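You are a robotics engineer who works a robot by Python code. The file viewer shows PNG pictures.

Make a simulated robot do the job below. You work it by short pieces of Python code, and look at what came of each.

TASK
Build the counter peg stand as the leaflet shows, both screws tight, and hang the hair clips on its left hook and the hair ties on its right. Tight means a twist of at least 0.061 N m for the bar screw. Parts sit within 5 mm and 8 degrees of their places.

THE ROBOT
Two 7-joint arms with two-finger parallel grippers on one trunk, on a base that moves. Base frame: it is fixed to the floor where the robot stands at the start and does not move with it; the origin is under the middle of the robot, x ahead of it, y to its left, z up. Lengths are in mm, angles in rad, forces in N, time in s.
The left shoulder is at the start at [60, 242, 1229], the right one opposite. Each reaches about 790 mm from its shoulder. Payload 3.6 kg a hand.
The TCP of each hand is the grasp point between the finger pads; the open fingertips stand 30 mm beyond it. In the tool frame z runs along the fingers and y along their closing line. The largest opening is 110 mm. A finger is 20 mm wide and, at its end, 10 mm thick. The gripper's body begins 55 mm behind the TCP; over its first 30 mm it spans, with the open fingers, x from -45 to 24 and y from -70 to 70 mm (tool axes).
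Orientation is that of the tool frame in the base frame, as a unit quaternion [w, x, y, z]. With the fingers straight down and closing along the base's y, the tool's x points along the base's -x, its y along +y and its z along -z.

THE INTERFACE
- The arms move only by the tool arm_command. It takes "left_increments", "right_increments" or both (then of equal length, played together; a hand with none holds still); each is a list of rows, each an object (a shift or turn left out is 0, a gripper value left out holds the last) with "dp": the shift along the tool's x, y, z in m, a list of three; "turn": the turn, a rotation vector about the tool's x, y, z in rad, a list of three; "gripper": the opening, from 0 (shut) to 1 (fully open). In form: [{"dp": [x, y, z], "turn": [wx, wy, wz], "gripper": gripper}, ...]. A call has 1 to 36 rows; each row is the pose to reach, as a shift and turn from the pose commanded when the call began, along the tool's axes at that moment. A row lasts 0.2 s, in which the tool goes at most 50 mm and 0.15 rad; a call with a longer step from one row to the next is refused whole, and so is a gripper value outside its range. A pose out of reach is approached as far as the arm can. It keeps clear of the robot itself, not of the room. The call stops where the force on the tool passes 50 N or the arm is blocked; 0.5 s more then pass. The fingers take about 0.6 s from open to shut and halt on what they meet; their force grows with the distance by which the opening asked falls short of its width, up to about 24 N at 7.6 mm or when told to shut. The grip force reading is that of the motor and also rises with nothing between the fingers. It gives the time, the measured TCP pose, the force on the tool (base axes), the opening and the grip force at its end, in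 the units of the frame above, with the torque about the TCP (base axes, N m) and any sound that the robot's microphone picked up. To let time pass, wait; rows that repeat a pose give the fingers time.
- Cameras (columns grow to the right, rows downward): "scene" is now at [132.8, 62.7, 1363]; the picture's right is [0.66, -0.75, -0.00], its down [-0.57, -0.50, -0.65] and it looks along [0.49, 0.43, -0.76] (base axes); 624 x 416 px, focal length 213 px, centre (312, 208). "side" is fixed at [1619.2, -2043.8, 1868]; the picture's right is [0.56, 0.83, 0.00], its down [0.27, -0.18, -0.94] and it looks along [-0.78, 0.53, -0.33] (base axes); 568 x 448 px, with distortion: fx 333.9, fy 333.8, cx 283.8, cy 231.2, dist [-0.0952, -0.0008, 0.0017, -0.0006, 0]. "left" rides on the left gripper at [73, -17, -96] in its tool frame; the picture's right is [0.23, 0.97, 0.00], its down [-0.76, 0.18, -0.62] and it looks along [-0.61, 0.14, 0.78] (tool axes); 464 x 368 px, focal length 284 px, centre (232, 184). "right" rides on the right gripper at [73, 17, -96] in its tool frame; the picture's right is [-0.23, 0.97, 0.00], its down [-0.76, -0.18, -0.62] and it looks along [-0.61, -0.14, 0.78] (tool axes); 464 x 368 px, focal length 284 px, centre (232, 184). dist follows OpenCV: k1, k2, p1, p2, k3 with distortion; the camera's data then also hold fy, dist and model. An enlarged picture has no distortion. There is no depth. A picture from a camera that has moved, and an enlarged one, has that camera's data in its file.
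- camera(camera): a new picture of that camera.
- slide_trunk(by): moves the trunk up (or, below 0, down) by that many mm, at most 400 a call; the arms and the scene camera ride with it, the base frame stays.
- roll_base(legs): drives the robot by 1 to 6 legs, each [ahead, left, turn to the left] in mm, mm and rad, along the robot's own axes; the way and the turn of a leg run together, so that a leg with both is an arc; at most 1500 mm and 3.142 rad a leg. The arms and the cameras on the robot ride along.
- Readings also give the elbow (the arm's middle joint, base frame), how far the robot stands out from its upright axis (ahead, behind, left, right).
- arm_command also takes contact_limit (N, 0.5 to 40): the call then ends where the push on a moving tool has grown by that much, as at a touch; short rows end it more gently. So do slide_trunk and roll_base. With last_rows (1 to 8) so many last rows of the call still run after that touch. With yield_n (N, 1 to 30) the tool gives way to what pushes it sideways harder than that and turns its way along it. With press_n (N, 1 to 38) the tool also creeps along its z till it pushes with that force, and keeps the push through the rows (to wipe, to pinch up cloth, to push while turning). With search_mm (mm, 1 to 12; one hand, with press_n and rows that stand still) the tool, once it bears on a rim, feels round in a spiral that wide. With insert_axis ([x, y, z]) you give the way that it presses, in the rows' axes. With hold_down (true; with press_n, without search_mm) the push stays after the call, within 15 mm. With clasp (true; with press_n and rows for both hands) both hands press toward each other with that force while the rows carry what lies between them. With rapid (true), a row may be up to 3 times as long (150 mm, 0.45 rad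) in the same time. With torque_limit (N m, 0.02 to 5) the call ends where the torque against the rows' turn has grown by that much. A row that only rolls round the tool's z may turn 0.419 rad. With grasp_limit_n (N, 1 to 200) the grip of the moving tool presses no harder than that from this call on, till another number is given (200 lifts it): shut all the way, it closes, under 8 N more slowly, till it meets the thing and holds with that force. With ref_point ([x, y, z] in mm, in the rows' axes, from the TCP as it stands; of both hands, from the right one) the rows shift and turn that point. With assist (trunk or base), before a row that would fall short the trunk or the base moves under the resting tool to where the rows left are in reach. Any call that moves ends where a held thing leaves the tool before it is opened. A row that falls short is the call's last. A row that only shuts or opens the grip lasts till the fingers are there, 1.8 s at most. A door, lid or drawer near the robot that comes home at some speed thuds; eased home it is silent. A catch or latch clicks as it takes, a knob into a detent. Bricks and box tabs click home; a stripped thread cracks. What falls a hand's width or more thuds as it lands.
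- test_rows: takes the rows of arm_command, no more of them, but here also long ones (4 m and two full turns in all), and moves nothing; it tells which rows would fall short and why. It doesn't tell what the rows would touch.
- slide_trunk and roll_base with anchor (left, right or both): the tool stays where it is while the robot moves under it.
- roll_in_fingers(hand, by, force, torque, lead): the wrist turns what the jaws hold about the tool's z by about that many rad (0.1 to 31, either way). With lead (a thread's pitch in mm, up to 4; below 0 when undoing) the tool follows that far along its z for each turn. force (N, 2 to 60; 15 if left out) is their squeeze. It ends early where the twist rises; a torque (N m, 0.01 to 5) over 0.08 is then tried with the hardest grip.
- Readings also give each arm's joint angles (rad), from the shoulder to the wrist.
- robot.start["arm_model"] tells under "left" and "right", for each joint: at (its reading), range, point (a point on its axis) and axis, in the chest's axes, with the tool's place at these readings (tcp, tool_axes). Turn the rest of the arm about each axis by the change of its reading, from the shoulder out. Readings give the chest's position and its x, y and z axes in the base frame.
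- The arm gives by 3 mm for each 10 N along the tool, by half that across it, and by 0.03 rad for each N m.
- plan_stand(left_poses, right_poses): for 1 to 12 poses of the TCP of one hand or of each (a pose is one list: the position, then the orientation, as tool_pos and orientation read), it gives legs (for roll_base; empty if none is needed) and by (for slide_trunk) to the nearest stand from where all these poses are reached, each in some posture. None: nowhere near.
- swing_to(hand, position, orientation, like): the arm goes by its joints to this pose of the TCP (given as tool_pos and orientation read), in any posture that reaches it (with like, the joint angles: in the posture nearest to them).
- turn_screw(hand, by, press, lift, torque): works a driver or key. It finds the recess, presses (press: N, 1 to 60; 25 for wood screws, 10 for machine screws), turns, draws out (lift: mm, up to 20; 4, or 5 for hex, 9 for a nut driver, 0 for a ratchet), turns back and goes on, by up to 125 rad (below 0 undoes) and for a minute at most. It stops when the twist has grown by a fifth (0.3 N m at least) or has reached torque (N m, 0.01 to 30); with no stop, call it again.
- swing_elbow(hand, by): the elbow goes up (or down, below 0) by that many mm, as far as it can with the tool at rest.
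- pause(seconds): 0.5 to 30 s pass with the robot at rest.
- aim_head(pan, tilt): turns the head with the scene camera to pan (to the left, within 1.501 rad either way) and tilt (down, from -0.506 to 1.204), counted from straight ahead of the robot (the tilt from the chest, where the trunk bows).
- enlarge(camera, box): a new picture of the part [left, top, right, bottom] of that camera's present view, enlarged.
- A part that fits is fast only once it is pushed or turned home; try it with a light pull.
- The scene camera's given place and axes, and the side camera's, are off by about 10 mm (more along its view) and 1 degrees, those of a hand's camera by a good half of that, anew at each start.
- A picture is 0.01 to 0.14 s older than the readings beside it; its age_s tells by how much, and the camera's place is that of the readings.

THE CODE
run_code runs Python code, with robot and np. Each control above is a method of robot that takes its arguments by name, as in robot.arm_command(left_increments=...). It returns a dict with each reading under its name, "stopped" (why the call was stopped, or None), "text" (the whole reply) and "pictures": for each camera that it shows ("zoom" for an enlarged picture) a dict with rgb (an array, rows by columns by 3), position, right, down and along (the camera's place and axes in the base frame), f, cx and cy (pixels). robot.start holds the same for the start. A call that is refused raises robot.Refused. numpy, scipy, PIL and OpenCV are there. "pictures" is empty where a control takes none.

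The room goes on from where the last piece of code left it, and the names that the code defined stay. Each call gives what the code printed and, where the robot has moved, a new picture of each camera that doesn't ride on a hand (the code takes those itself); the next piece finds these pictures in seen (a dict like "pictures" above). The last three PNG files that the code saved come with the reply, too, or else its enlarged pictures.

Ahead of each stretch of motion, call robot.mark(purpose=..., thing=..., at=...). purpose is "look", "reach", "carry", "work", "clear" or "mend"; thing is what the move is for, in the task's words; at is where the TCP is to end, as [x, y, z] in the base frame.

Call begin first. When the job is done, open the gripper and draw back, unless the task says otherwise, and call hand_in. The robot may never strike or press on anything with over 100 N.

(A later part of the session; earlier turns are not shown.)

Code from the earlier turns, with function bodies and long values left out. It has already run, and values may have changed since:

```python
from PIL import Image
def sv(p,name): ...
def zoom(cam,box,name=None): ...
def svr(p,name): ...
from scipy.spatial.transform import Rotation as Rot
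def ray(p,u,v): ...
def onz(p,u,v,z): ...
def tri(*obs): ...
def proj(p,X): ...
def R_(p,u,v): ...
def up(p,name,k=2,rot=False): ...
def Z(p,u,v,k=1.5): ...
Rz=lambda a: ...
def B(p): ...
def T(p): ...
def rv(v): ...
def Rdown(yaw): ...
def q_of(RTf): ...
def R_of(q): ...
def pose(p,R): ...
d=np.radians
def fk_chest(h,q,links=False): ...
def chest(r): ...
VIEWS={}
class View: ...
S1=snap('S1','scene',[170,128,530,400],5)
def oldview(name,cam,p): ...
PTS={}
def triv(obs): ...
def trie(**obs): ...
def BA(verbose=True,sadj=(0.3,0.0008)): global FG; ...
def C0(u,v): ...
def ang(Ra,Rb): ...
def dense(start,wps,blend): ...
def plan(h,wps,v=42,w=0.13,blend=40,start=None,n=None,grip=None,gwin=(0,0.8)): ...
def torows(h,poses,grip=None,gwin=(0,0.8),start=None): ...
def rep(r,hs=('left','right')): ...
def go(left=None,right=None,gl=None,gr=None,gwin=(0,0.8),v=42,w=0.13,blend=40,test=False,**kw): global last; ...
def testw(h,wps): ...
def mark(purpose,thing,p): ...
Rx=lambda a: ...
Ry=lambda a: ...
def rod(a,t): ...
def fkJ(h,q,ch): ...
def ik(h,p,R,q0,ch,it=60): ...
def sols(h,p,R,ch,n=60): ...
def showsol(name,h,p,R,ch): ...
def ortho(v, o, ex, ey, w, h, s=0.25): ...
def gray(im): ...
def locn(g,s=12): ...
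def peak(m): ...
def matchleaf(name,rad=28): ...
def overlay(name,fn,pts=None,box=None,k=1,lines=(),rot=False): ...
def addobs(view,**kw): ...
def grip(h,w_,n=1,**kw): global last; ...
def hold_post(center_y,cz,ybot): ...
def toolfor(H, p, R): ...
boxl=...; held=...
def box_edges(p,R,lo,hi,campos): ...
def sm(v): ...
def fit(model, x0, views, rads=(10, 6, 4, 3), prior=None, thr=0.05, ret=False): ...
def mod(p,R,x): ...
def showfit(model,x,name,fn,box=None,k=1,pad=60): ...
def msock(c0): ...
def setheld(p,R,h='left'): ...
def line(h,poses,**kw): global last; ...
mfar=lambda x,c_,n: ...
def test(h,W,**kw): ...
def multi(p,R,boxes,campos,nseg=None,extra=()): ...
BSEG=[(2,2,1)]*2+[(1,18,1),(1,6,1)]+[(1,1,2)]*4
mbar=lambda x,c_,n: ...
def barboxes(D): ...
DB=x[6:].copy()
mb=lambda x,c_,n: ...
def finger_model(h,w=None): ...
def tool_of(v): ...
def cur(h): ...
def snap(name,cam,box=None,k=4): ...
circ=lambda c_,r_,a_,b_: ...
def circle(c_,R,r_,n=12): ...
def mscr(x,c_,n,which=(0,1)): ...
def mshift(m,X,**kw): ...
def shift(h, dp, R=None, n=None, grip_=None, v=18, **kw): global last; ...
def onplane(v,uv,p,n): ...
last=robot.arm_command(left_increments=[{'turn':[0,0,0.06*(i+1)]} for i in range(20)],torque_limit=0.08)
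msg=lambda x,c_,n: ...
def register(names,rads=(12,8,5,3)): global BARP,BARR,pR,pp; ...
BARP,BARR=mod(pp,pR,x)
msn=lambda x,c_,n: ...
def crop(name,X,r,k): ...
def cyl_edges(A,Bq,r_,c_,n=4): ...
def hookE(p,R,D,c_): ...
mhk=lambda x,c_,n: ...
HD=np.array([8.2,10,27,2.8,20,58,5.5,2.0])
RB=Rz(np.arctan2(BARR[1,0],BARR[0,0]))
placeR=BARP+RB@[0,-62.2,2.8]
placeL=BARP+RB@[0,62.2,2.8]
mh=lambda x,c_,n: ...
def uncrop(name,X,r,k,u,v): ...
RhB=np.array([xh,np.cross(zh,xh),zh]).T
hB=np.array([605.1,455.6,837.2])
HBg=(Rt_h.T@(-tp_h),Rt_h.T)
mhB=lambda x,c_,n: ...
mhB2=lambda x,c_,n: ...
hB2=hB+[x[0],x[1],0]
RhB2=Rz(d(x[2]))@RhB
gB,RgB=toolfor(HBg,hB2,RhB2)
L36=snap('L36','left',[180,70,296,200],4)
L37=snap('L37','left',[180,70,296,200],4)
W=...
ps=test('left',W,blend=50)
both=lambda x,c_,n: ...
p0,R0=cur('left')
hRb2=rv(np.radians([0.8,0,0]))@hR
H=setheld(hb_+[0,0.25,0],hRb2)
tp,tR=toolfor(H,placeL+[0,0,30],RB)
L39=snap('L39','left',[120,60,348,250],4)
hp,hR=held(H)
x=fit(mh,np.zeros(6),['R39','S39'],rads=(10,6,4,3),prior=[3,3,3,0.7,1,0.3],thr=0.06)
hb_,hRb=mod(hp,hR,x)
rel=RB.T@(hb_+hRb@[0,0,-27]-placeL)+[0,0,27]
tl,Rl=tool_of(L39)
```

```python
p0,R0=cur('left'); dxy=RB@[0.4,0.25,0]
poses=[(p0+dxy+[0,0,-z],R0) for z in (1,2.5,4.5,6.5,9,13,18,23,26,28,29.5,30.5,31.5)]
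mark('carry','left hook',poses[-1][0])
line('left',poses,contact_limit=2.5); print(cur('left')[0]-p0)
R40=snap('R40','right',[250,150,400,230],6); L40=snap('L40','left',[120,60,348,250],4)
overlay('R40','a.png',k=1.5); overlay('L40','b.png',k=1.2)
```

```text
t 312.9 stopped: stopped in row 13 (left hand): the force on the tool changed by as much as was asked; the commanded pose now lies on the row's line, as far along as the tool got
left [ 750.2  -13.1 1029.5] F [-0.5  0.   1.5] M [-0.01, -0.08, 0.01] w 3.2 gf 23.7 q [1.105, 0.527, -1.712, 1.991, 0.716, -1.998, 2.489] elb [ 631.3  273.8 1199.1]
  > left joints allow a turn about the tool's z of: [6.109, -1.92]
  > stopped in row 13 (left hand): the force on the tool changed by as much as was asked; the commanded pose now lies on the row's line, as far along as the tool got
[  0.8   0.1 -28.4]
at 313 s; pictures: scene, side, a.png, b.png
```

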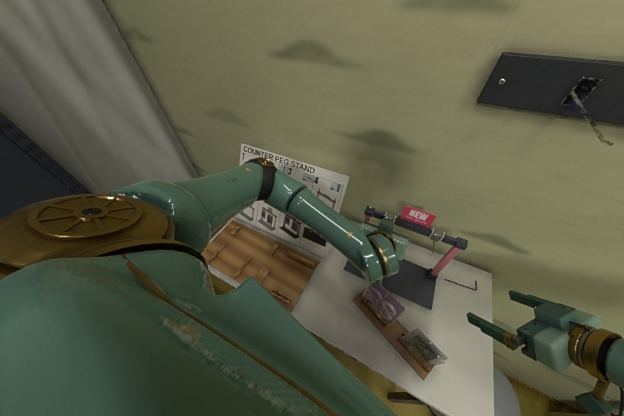

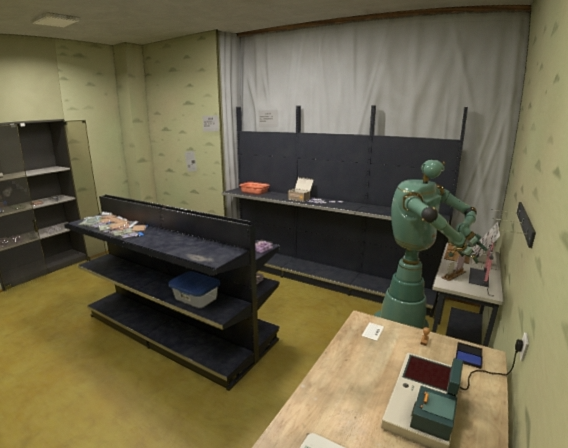

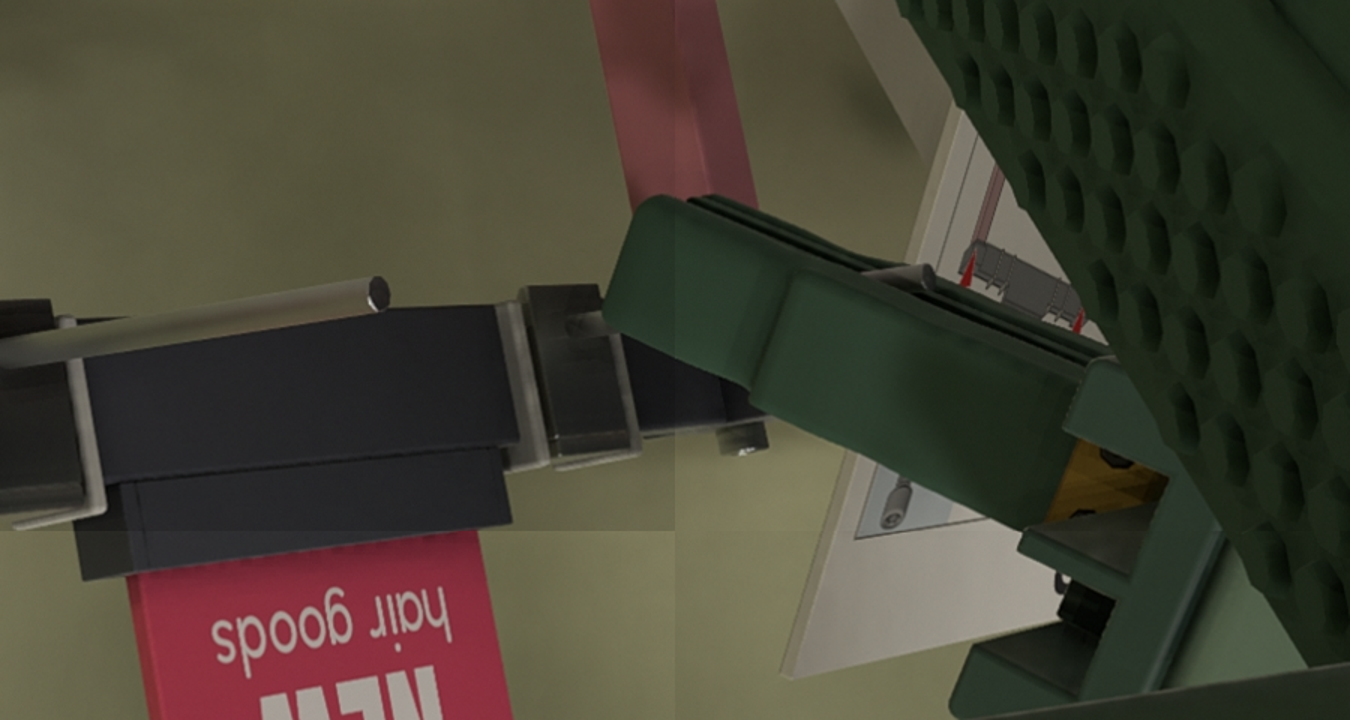

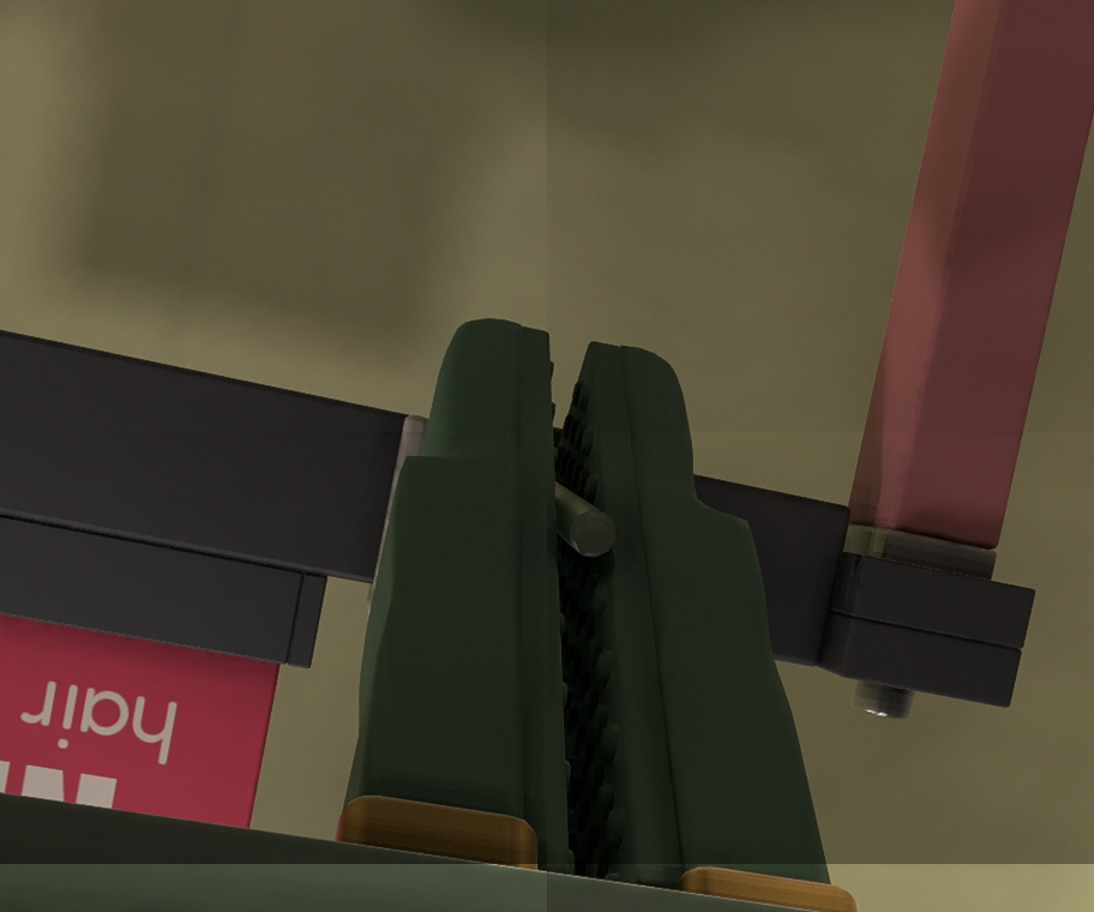

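```python
S41=snap('S41','scene',[350,270,454,380],6)
print('clip TL',trie(S1=(1308,1001),z3=(407,193),S2=(1094,966)),'TR',trie(S1=(1509,1195),z3=(519,244),S2=(1248,1122)),'hole',trie(S1=(1395,1096),S2=(1161,1042)))
print('tie TL',trie(S1=(1031,689),z3=(231,76),R3=(1697,430)),'TR',trie(S1=(1231,880),z3=(360,134),R3=(1786,255)),'hole',PTS['tiehole'])
overlay('S41','a.png',k=1.7); overlay('z3','b.png',k=2,box=[170,50,550,400]); 
SD2=zoom('side',[440,250,490,292]); up(SD2,'c.png',1.8)
```

```text
clip TL (array([ 577.3, -152.6,  944.2]), [0.4, 0.3, 0.3]) TR (array([ 543.6, -217.4,  948.9]), [0.1, 0.3, 0.2]) hole (array([ 558. , -182.3,  947.4]), [0.4, 0.4])
tie TL (array([639.9, -25.5, 969.9]), [0.8, 0.6, 1.1]) TR (array([ 598.1, -114.7,  969.4]), [0.8, 1.6, 1.0]) hole [620.  -70.  961.2]
at 313 s; pictures: a.png, b.png, c.png
```

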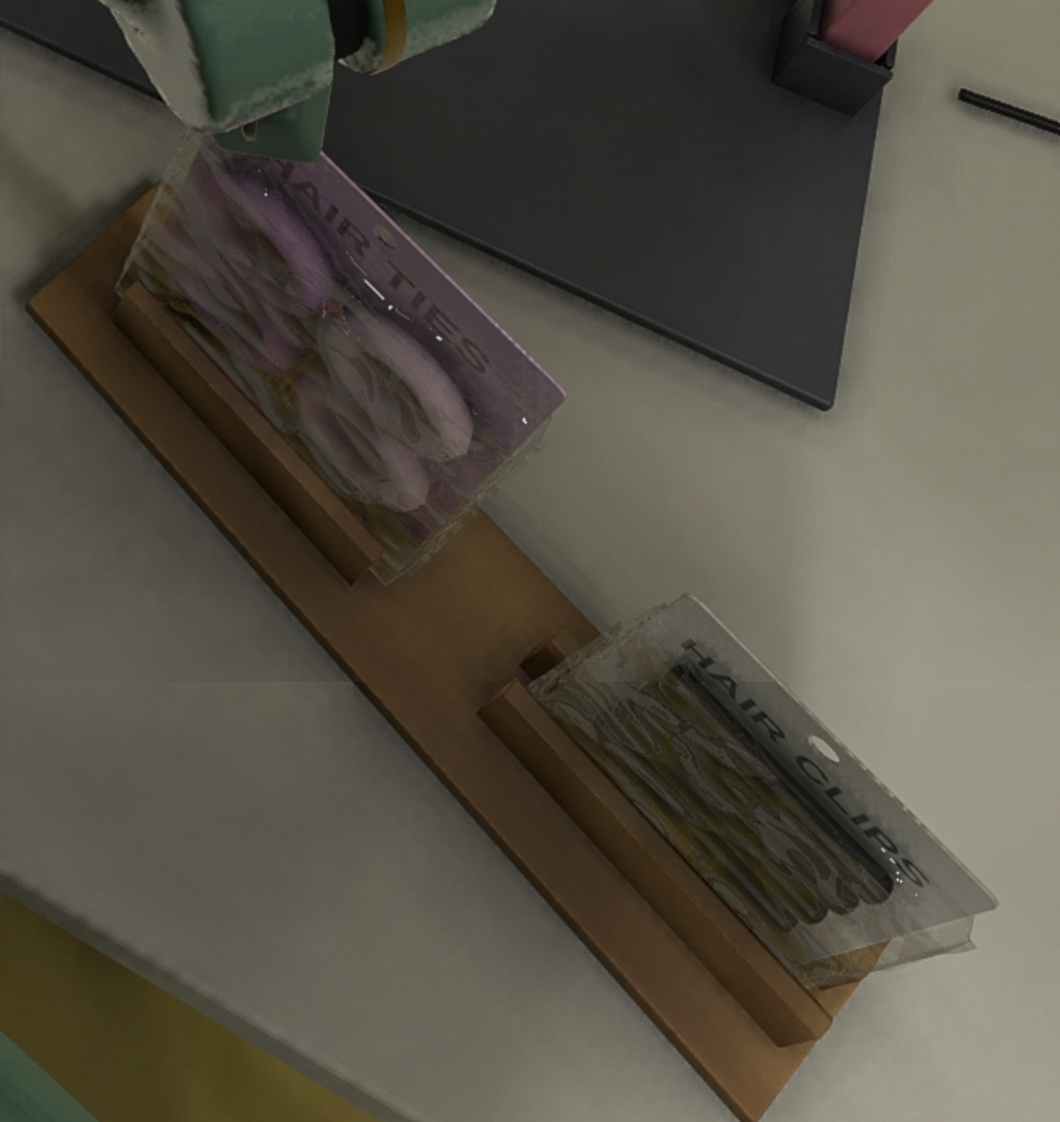

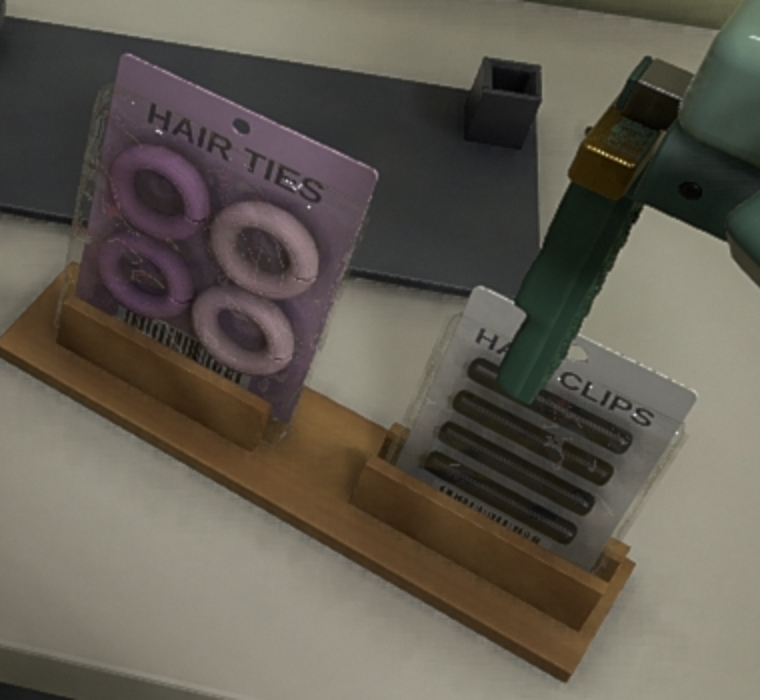

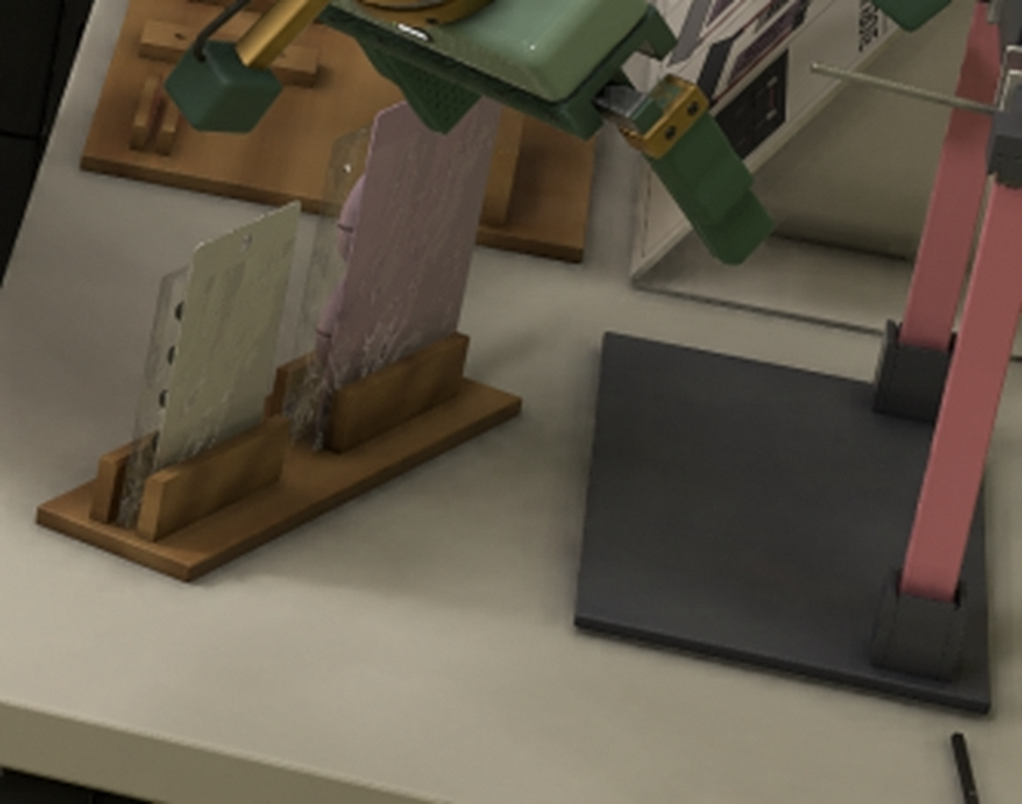

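```python
def cardframe(TL,TR):
    t=np.array(TL,float)-TR; t[2]=0; w_=np.linalg.norm(t); t/=w_; n=np.array([t[1],-t[0],0]); return (np.array(TL,float)+TR)/2,np.array([n,t,[0,0,1]]).T,w_
cC,RC,wC=cardframe([577.3,-152.6,946.5],[543.6,-217.4,946.5]); cT,RTi,wT=cardframe([639.9,-25.5,969.7],[598.1,-114.7,969.7])
print(cC,wC,np.degrees(np.arctan2(RC[1,0],RC[0,0])),cT,wT,np.degrees(np.arctan2(RTi[1,0],RTi[0,0])))
print('clip hole',RC.T@(onplane(S1,(1395,1096),cC,RC[:,0])-cC),'blister',RC.T@(onplane(VIEWS['z3'],(510,261),cC,RC[:,0])-cC))
print('tie hole',RTi.T@(PTS['tiehole']-cT),'blister',RTi.T@(onplane(VIEWS['z3'],(226,91),cT,RTi[:,0])-cT))
RgC=RC@Rdown(d(-90)); gC=cC+RC@[0,20,19]; preC=gC+[0,0,28]
p0,R0=cur('left')
Rm=R0@rv(Rot.from_matrix(R0.T@RgC).as_rotvec()*0.6)
WL=[(p0-50*R0[:,2],R0),(np.array([640,-95,1075.]),Rm),(preC+[0,0,35],RgC),(preC,RgC)]
Robs2=Rz(d(60))@Ry(d(-44))@Rdown(0); WR=[(np.array([634,-335,1037.]),Robs2)]
N=len(plan('left',WL,blend=40)); pl_=plan('left',WL,blend=40); pr_=plan('right',WR,n=8); pr_=pr_+[pr_[-1]]*(N-8)
print(N,robot.test_rows(left_increments=torows('left',pl_),right_increments=torows('right',pr_))['text'])
for p,R in pl_: print(p.round(0),'cam',(p+R@[73,-17,-96]).round(0),'tip',(p+R@[0,0,30]).round(0),'wrist',(p-190*R[:,2]).round(0))
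```

```text
[ 560.5 -185.   946.5] 73.03923603105386 -27.47721554248465 [619.  -70.1 969.7] 98.50827376418692 -25.108251812753263
clip hole [-0.  -0.4 -6.6] blister [  0.  -37.6 -14.4]
tie hole [ 0.9  0.5 -8.5] blister [ -0.   51.4 -14.8]
20 right hand would fall short: row 3, 4, 5, 6, 7, 8, 9, 10, 11, 12, 13, 14, 15, 16, 17, 18, 19, 20 (row 3: joint 3, 7 at its end (1 is at the shoulder); short by 10.0 mm and 0.035 rad; another posture of the arm reaches the last pose; with assist the robot looks for a place from which the rows are in reach)
[ 741.  -13. 1035.] cam [ 621.  -26. 1030.] tip [ 766.  -14. 1018.] wrist [ 585.   -7. 1143.]
[ 716.  -14. 1052.] cam [ 594.  -24. 1048.] tip [ 740.  -15. 1035.] wrist [ 560.   -5. 1161.]
[ 701.  -22. 1059.] cam [ 579.  -19. 1059.] tip [ 725.  -25. 1041.] wrist [ 551.   -3. 1175.]
[ 694.  -30. 1061.] cam [ 573.  -14. 1065.] tip [ 716.  -34. 1042.] wrist [ 550.   -2. 1183.]
[ 687.  -38. 1063.] cam [ 569.   -9. 1072.] tip [ 708.  -44. 1043.] wrist [ 551.   -3. 1191.]
[ 680.  -47. 1065.] cam [ 566.   -5. 1080.] tip [ 700.  -53. 1044.] wrist [ 553.   -4. 1200.]
[ 673.  -55. 1067.] cam [ 565.   -3. 1089.] tip [ 692.  -63. 1044.] wrist [ 556.   -7. 1208.]
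[ 666.  -63. 1068.] cam [ 566.   -1. 1097.] tip [ 683.  -72. 1045.] wrist [ 559.  -12. 1217.]
[ 659.  -72. 1070.] cam [ 567.   -1. 1106.] tip [ 674.  -80. 1046.] wrist [ 563.  -18. 1225.]
[ 652.  -80. 1072.] cam [ 570.   -2. 1115.] tip [ 666.  -89. 1046.] wrist [ 568.  -26. 1233.]
[ 645.  -89. 1073.] cam [ 573.   -4. 1124.] tip [ 657.  -97. 1046.] wrist [ 572.  -35. 1240.]
[ 637.  -98. 1071.] cam [ 576.  -10. 1129.] tip [ 647. -106. 1044.] wrist [ 575.  -47. 1244.]
[ 627. -108. 1066.] cam [ 579.  -17. 1132.] tip [ 635. -115. 1038.] wrist [ 577.  -62. 1244.]
[ 617. -119. 1060.] cam [ 581.  -28. 1132.] tip [ 623. -125. 1031.] wrist [ 578.  -78. 1241.]
[ 606. -130. 1053.] cam [ 583.  -40. 1131.] tip [ 611. -135. 1024.] wrist [ 577.  -96. 1237.]
[ 596. -140. 1046.] cam [ 585.  -53. 1130.] tip [ 599. -144. 1016.] wrist [ 576. -115. 1233.]
[ 585. -151. 1039.] cam [ 587.  -69. 1128.] tip [ 587. -154. 1009.] wrist [ 574. -135. 1228.]
[ 575. -162. 1028.] cam [ 588.  -86. 1123.] tip [ 575. -163.  998.] wrist [ 571. -157. 1218.]
[ 570. -167. 1004.] cam [ 588.  -95. 1100.] tip [ 570. -167.  974.] wrist [ 570. -167. 1194.]
[ 570. -167.  994.] cam [ 588.  -95. 1090.] tip [ 570. -167.  964.] wrist [ 570. -167. 1184.]
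at 313 s; pictures: scene, side
```

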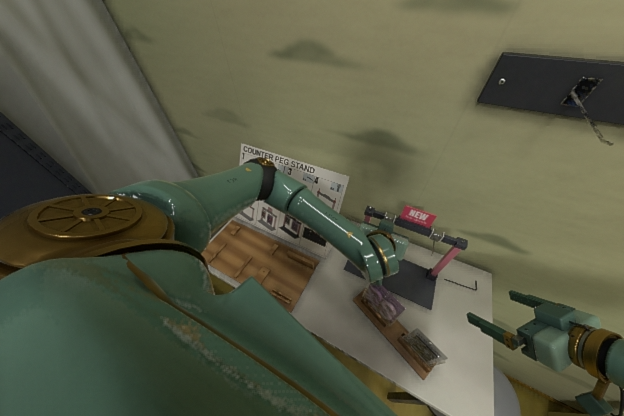

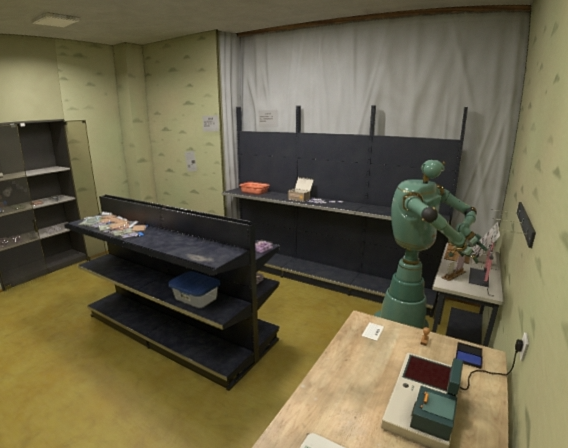

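```python
for az,pit,roll,P_ in ((48,44,0,[640,-350,1037]),(55,44,-15,[634,-340,1037]),(60,44,-20,[634,-335,1037]),(58,36,0,[634,-335,1030]),(58,52,0,[634,-335,1040]),(58,40,-12,[640,-340,1035]),(58,44,15,[634,-335,1037])):
    R_2=Rz(d(az))@Ry(d(-pit))@Rdown(0)@Rz(d(roll))
    ps=plan('right',[(np.array(P_,float),R_2)],n=8); print(az,pit,roll,robot.test_rows(right_increments=torows('right',ps))['text'][:130])
Image.fromarray(np.zeros((8,8,3),np.uint8)).save('a.png')
```

```text
48 44 0 right hand would fall short: row 4, 5, 6, 7, 8 (row 4: joint 3, 7 at its end (1 is at the shoulder); short by 10.0 mm and 0.0 rad;
55 44 -15 right hand would fall short: row 3, 4, 5, 6, 7, 8 (row 3: joint 3, 7 at its end (1 is at the shoulder); short by 6.0 mm and 0.035 
60 44 -20 right hand would fall short: row 3, 4, 5, 6, 7, 8 (row 3: joint 3 at its end (1 is at the shoulder); short by 9.0 mm and 0.07 rad;
58 36 0 right hand would fall short: row 3, 4, 5, 6, 7, 8 (row 3: joint 3, 7 at its end (1 is at the shoulder); short by 8.0 mm and 0.035 
58 52 0 every row is in reach
58 40 -12 right hand would fall short: row 3, 4, 5, 6, 7, 8 (row 3: joint 3, 7 at its end (1 is at the shoulder); short by 10.0 mm and 0.052
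58 44 15 right hand would fall short: row 3, 4, 5, 6, 7, 8 (row 3: joint 3, 7 at its end (1 is at the shoulder); short by 8.0 mm and 0.035
at 313 s; pictures: scene, side, a.png
```

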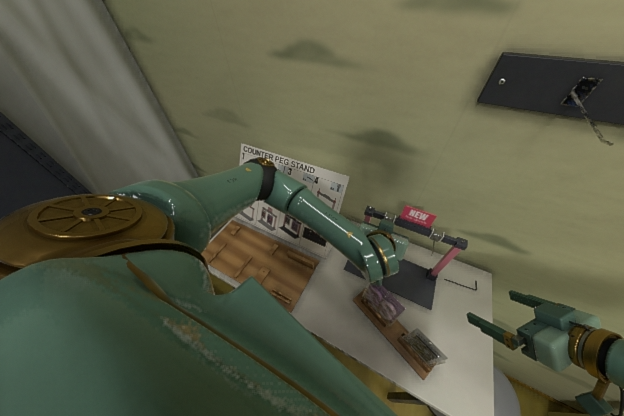

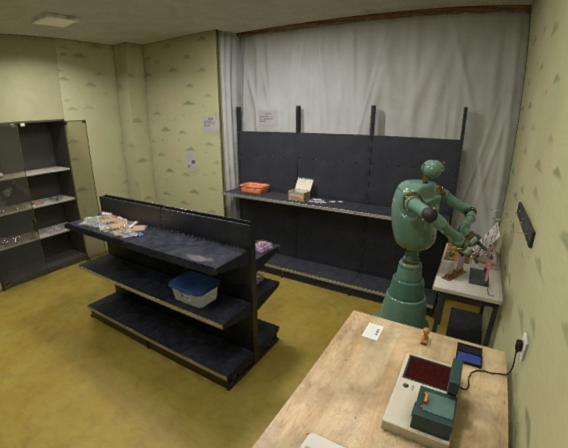

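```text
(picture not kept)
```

```python
p0,R0=cur('left')
mark('clear','left hook',p0-70*R0[:,2])
grip('left',18)
p0,R0=cur('left')
WL=[(p0-72*R0[:,2],R0),(np.array([635,-95,1078.]),Rm),(preC+[0,0,35],RgC),(preC,RgC)]
Robs2=Rz(d(58))@Ry(d(-52))@Rdown(0); WR=[(np.array([634,-335,1040.]),Robs2)]
pl_=plan('left',WL,blend=30); N=len(pl_); pr_=plan('right',WR,n=8); pr_=pr_+[pr_[-1]]*(N-8)
A_=dict(left_increments=torows('left',pl_),right_increments=torows('right',pr_))
t_=robot.test_rows(**A_)['text']; print(N,t_); assert 'every row' in t_
mark('reach','hair clips',preC)
last=robot.arm_command(**A_); rep(last)
L42=snap('L42','left',[120,0,348,270],4); R42=snap('R42','right',[120,0,456,250],4); S42=snap('S42','scene',[340,180,494,270],6)
cl=lambda c_,R,w_,h_:boxl(c_,R,[-0.5,-w_/2,-h_],[0.5,w_/2,0])
overlay('L42','a.png',lines=cl(cC,RC,wC,118)); overlay('R42','b.png',lines=cl(cC,RC,wC,118)+cl(cT,RTi,wT,140)); overlay('S42','c.png',k=1.5)
```

```text
t 313.7 stopped: None
left [ 749.2  -14.2 1027.6] F [ 0.3 -0.3  0.7] M [0.02, -0.01, 0.01] w 18.1 gf 0.1 q [1.103, 0.527, -1.71, 1.993, 0.716, -2.002, 2.491] elb [ 632.2  274.  1199. ]
  > left joints allow a turn about the tool's z of: [6.109, -1.92]
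21 every row is in reach
t 318.7 stopped: None
left [ 568.8 -165.9  993.8] F [ 0.   0.  -0.8] M [-0.01, 0.0, 0.02] w 18.1 gf 0.0 q [1.286, 0.014, -1.745, 1.623, 1.751, -1.703, 0.384] elb [ 637.6  109.6 1236.3]
right [ 634.5 -335.2 1039.9] F [ 0.2  0.1 -0.1] M [0.03, 0.01, -0.03] w 109.7 gf 0.0 q [1.855, 0.934, -2.564, 1.812, -2.838, -0.41, -2.012] elb [ 372.6 -544.4 1362.9]
  > left joints allow a turn about the tool's z of: [3.316, -2.618]
  > right joints allow a turn about the tool's z of: [4.887, -0.873]
at 319 s; pictures: scene, side, a.png, b.png, c.png
```

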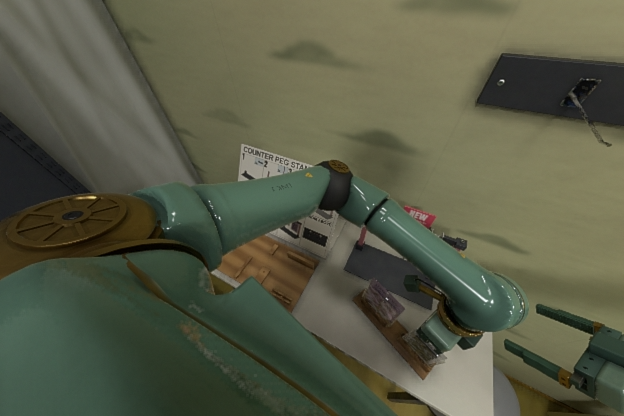

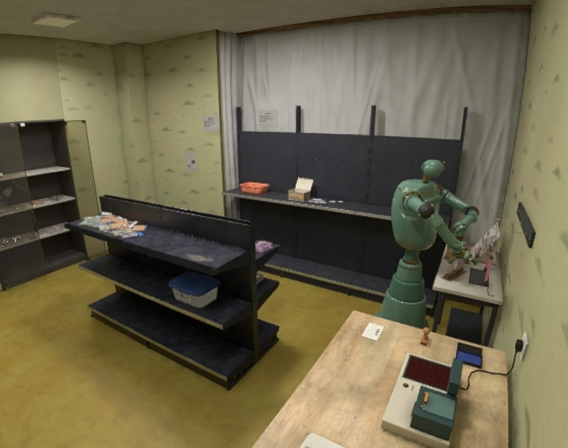

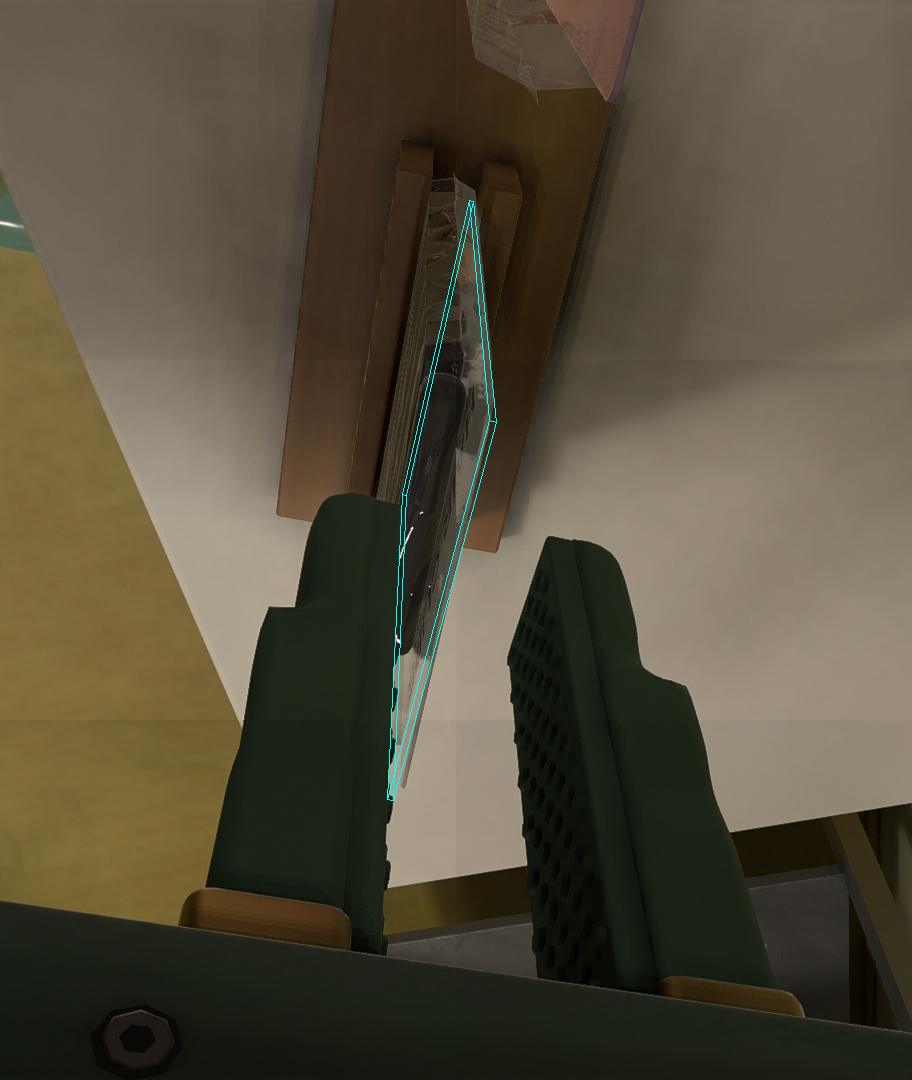

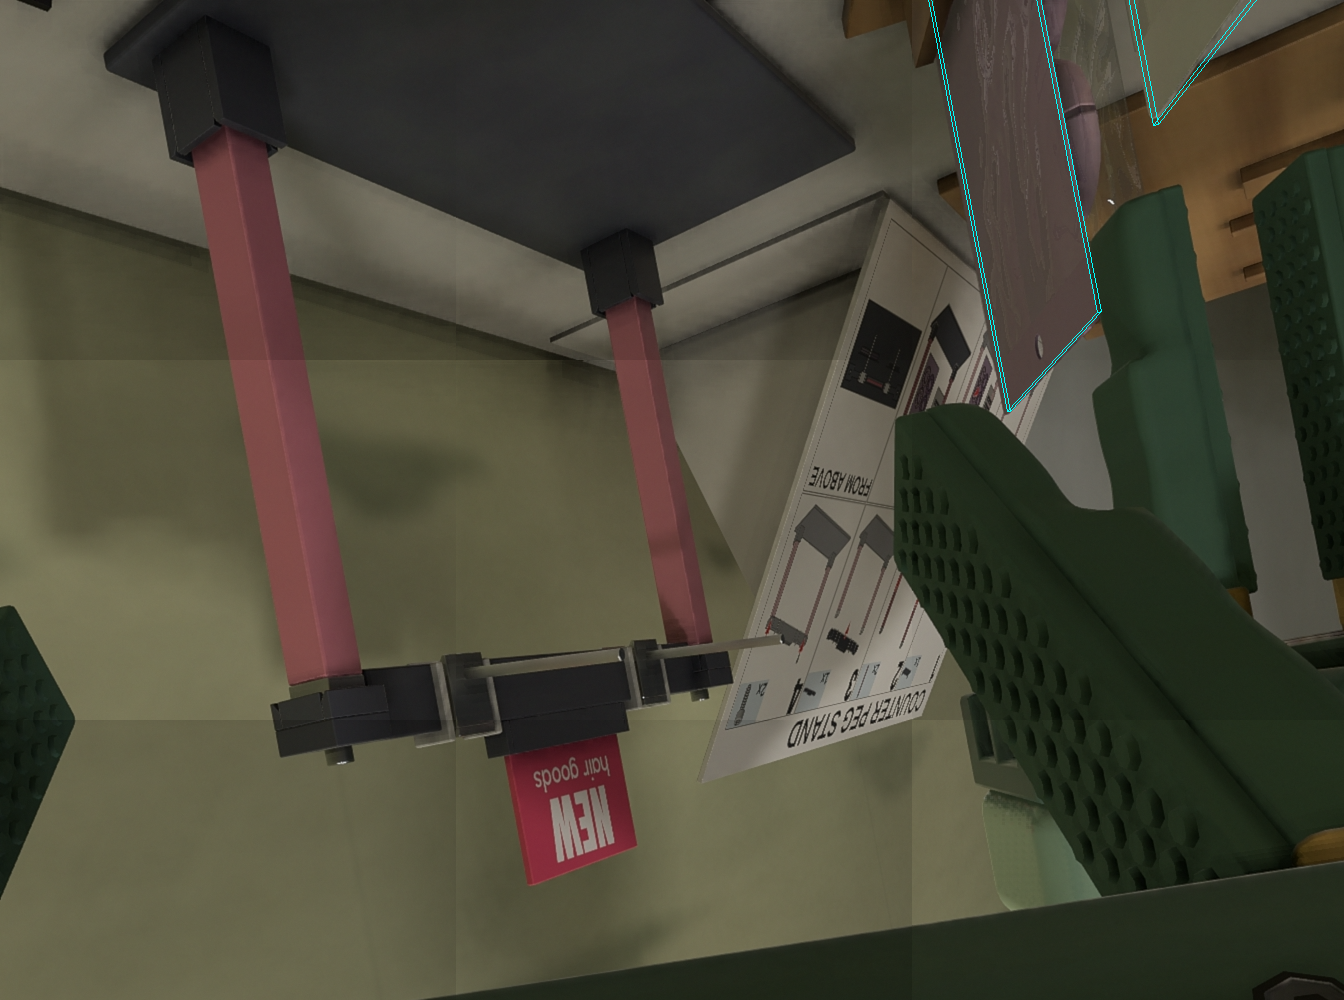

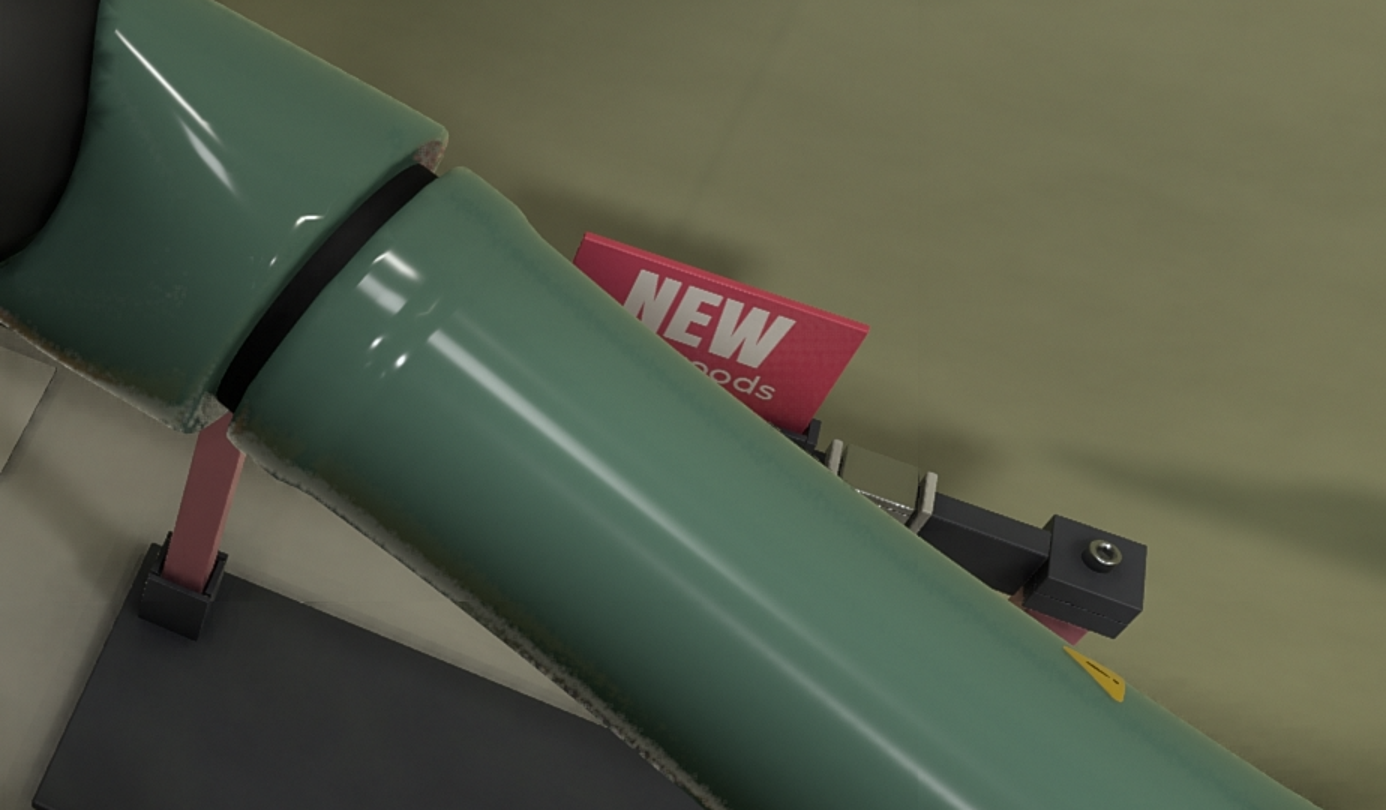

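```python
register(['R42'])
TL,e1=trie(L42=(494,420),R42=(1156,124),S1=(1308,1001),z3=(407,193)); TR,e2=trie(L42=(404,787),S1=(1509,1195),z3=(519,244)); print(TL,e1,TR,e2)
zt=(TL[2]+TR[2])/2; TL[2]=TR[2]=zt; cC,RC,wC=cardframe(TL,TR); print(cC,wC,np.degrees(np.arctan2(RC[1,0],RC[0,0])))
holeC=RC.T@(onplane(S1,(1395,1096),cC,RC[:,0])-cC); print('hole',holeC,RC.T@(onplane(S41,(823/1.7,747/1.7),cC,RC[:,0])-cC))
register(['S35'])
print('right tip',trie(R42=(621,655),S35=(829/1.5,680/1.5)),'model',placeR+RB@[-66.2,0,-14.5])
print('left tip',onplane(R42,(783,639),placeL,RB[:,1]),'model',placeL+RB@[-66.2,0,-14.5])
RgC=RC@Rdown(d(-90)); gC=cC+RC@[0,20,19]
mark('reach','hair clips',gC)
go(left=[(gC,RgC)],v=10,gl=12,contact_limit=3)
assert last['stopped'] is None
L43=snap('L43','left',[170,70,286,250],4); R43=snap('R43','right',[350,0,464,92],4)
overlay('L43','a.png',k=1.4); overlay('R43','b.png',k=2)
```

```text
fit [0.79, -0.07, 0.49] n [330] med 0.43 inl 0.91
[ 576.7 -152.4  945.4] [0.9, 0.4, 0.2, 0.7] [ 545.9 -218.7  944.6] [1.5, 1.1, 1.4]
[ 561.3 -185.5  945. ] 73.1031546170359 -24.945294183132788
hole [-0.  -0.7 -7.2] [-0.  -0.1 -8. ]
fit [0.6, -0.37, -0.89] n [392] med 0.46 inl 0.90
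right tip (array([ 729.6, -137.3, 1025. ]), [0.1, 0.1]) model [ 729.4 -137.5 1024.8]
left tip [ 732.9  -13.1 1024.9] model [ 733.3  -13.1 1024.8]
t 320.5 stopped: None
left [ 571.1 -168.5  963.6] F [ 0.4 -0.2 -0.6] M [0.02, -0.01, 0.03] w 12.2 gf 0.1 q [1.223, 0.0, -1.766, 1.553, 1.676, -1.655, 0.375] elb [ 629.5  107.2 1216.1]
  > left joints allow a turn about the tool's z of: [3.316, -2.618]
  err [ 1.1 -1.  -0.8] [-0.08, 0.22, 0.15]
at 321 s; pictures: scene, side, a.png, b.png
```

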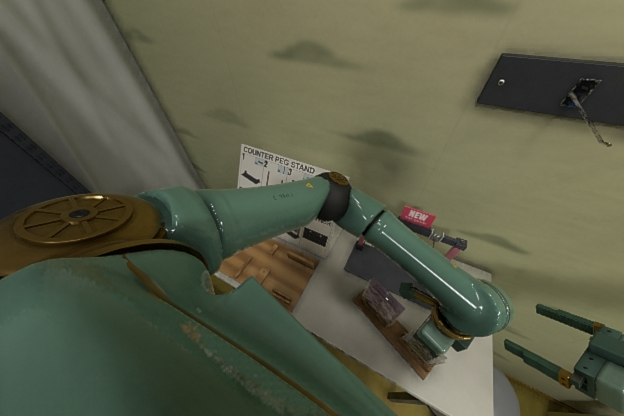

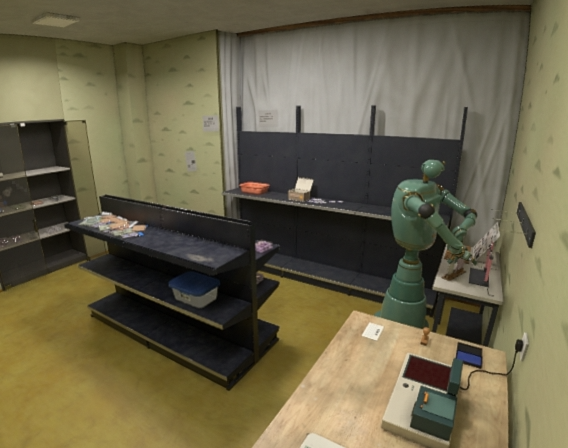

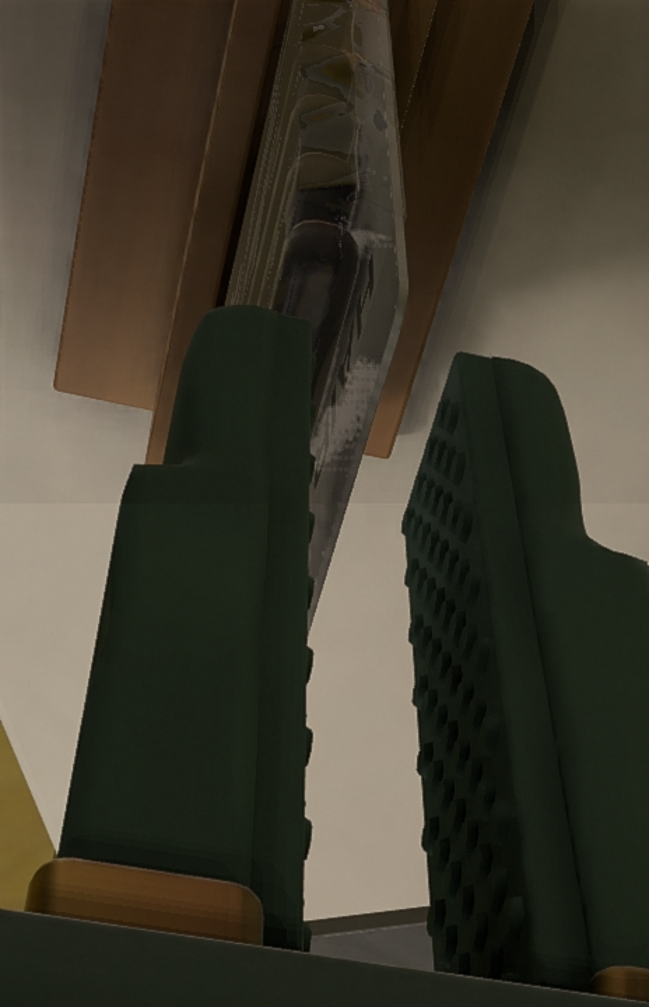

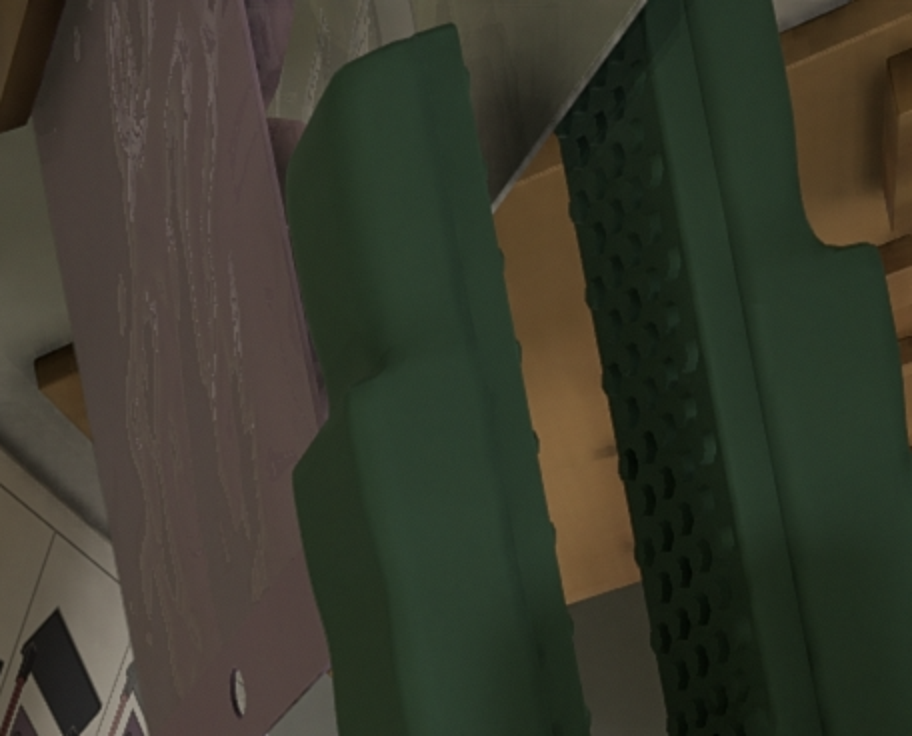

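```python
grip('left',0)
p0,R0=cur('left'); hb=R0.T@(cC+RC@[0,-0.3,-7.6]-p0); hb[1]=0
Rh=np.array([R0[:,1],np.cross([0,0,1.],R0[:,1]),[0,0,1]]).T; Rh[:,1]/=np.linalg.norm(Rh[:,1]); Rh[:,2]=np.cross(Rh[:,0],Rh[:,1])
H=(hb,R0.T@Rh); print(H[0])     # frame at the hang hole
tipL=np.array([733.0,-13.1,1024.9]); tipR=np.array([729.6,-137.3,1025.0]); rod=RB@np.array([58,0,-5.5]); rod/=np.linalg.norm(rod)
tp,tR=toolfor(H,tipL-10*rod,RB)
W=[(p0+[0,0,55],R0),(np.array([682,-152,1030.]),tR),(np.array([702,-20,tp[2]]),tR),(tp,tR)]
ps=test('left',W,blend=35,v=34)
for p,R in ps: print(p.round(0),'BL',(p+R@(H[0]+H[1]@[-11,36.5,-110])).round(0))
```

```text
t 321.1 stopped: None
left [ 570.2 -168.   963.5] F [ 0.5 -0.   1.1] M [0.03, 0.05, -0.03] w 0.1 gf 23.2 q [1.222, 0.007, -1.766, 1.566, 1.665, -1.649, 0.379] elb [ 632.1  112.3 1218.4]
  > left joints allow a turn about the tool's z of: [3.316, -2.618]
[-20.   0.  26.]
12 every row is in reach
[ 571. -168.  971.] BL [ 568. -149.  835.]
[ 571. -168.  995.] BL [ 568. -149.  859.]
[ 589. -165. 1018.] BL [ 586. -146.  882.]
[ 620. -161. 1024.] BL [ 614. -142.  888.]
[ 652. -156. 1027.] BL [ 643. -138.  891.]
[ 678. -141. 1031.] BL [ 668. -124.  896.]
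[ 688. -111. 1037.] BL [678. -95. 901.]
[ 693.  -80. 1042.] BL [682. -64. 906.]
[ 698.  -49. 1047.] BL [687. -32. 911.]
[ 706.  -19. 1051.] BL [695.  -2. 915.]
[ 719.    1. 1052.] BL [708.  18. 916.]
[ 724.    7. 1052.] BL [713.  24. 916.]
at 321 s; pictures: scene, side
```

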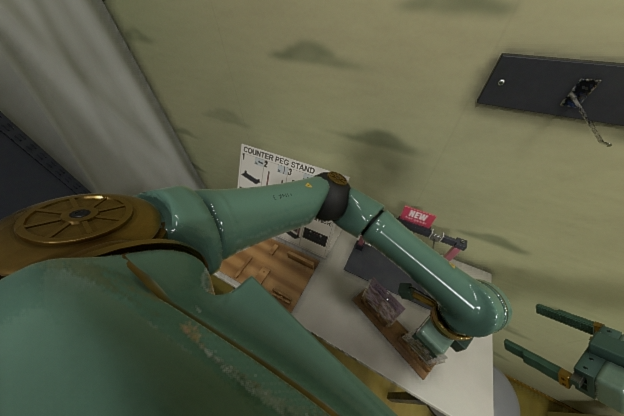

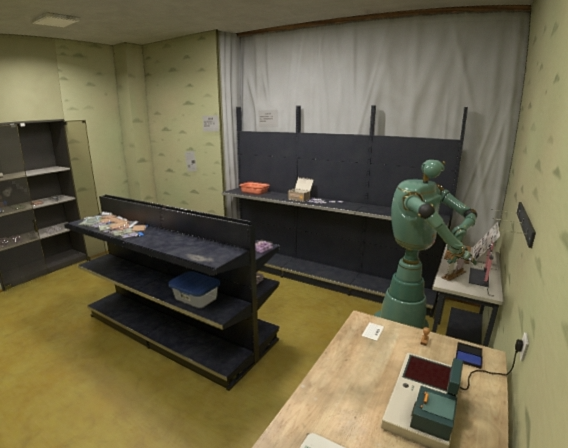

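```python
W=[(p0+[0,0,66],R0),(np.array([682,-154,1035.]),tR),(np.array([700,2,tp[2]]),tR),(tp,tR)]
mark('carry','hair clips',tp)
go(left=W,blend=26,v=32)
L44=snap('L44','left',[150,0,378,250],4); R44=snap('R44','right',[220,110,370,230],6); S44=snap('S44','scene',[340,190,444,259],6)
hp,hR=held(H); P_={'hole':hp,'tip':tipL}
overlay('L44','a.png',P_); overlay('R44','b.png',P_,k=1.5); overlay('S44','c.png',P_,k=2)
```

```text
t 324.0 stopped: None
left [ 723.7    7.6 1052.7] F [0.  0.2 0.1] M [0.0, -0.01, 0.01] w 0.1 gf 22.4 q [1.426, 0.602, -1.632, 1.778, 1.913, -1.724, 0.368] elb [ 661.9  288.3 1286.4]
  > left joints allow a turn about the tool's z of: [3.491, -2.967]
  err [-0.2 -0.1  0.9] [0.15, 0.3, -0.11]
at 324 s; pictures: scene, side, a.png, b.png, c.png
```

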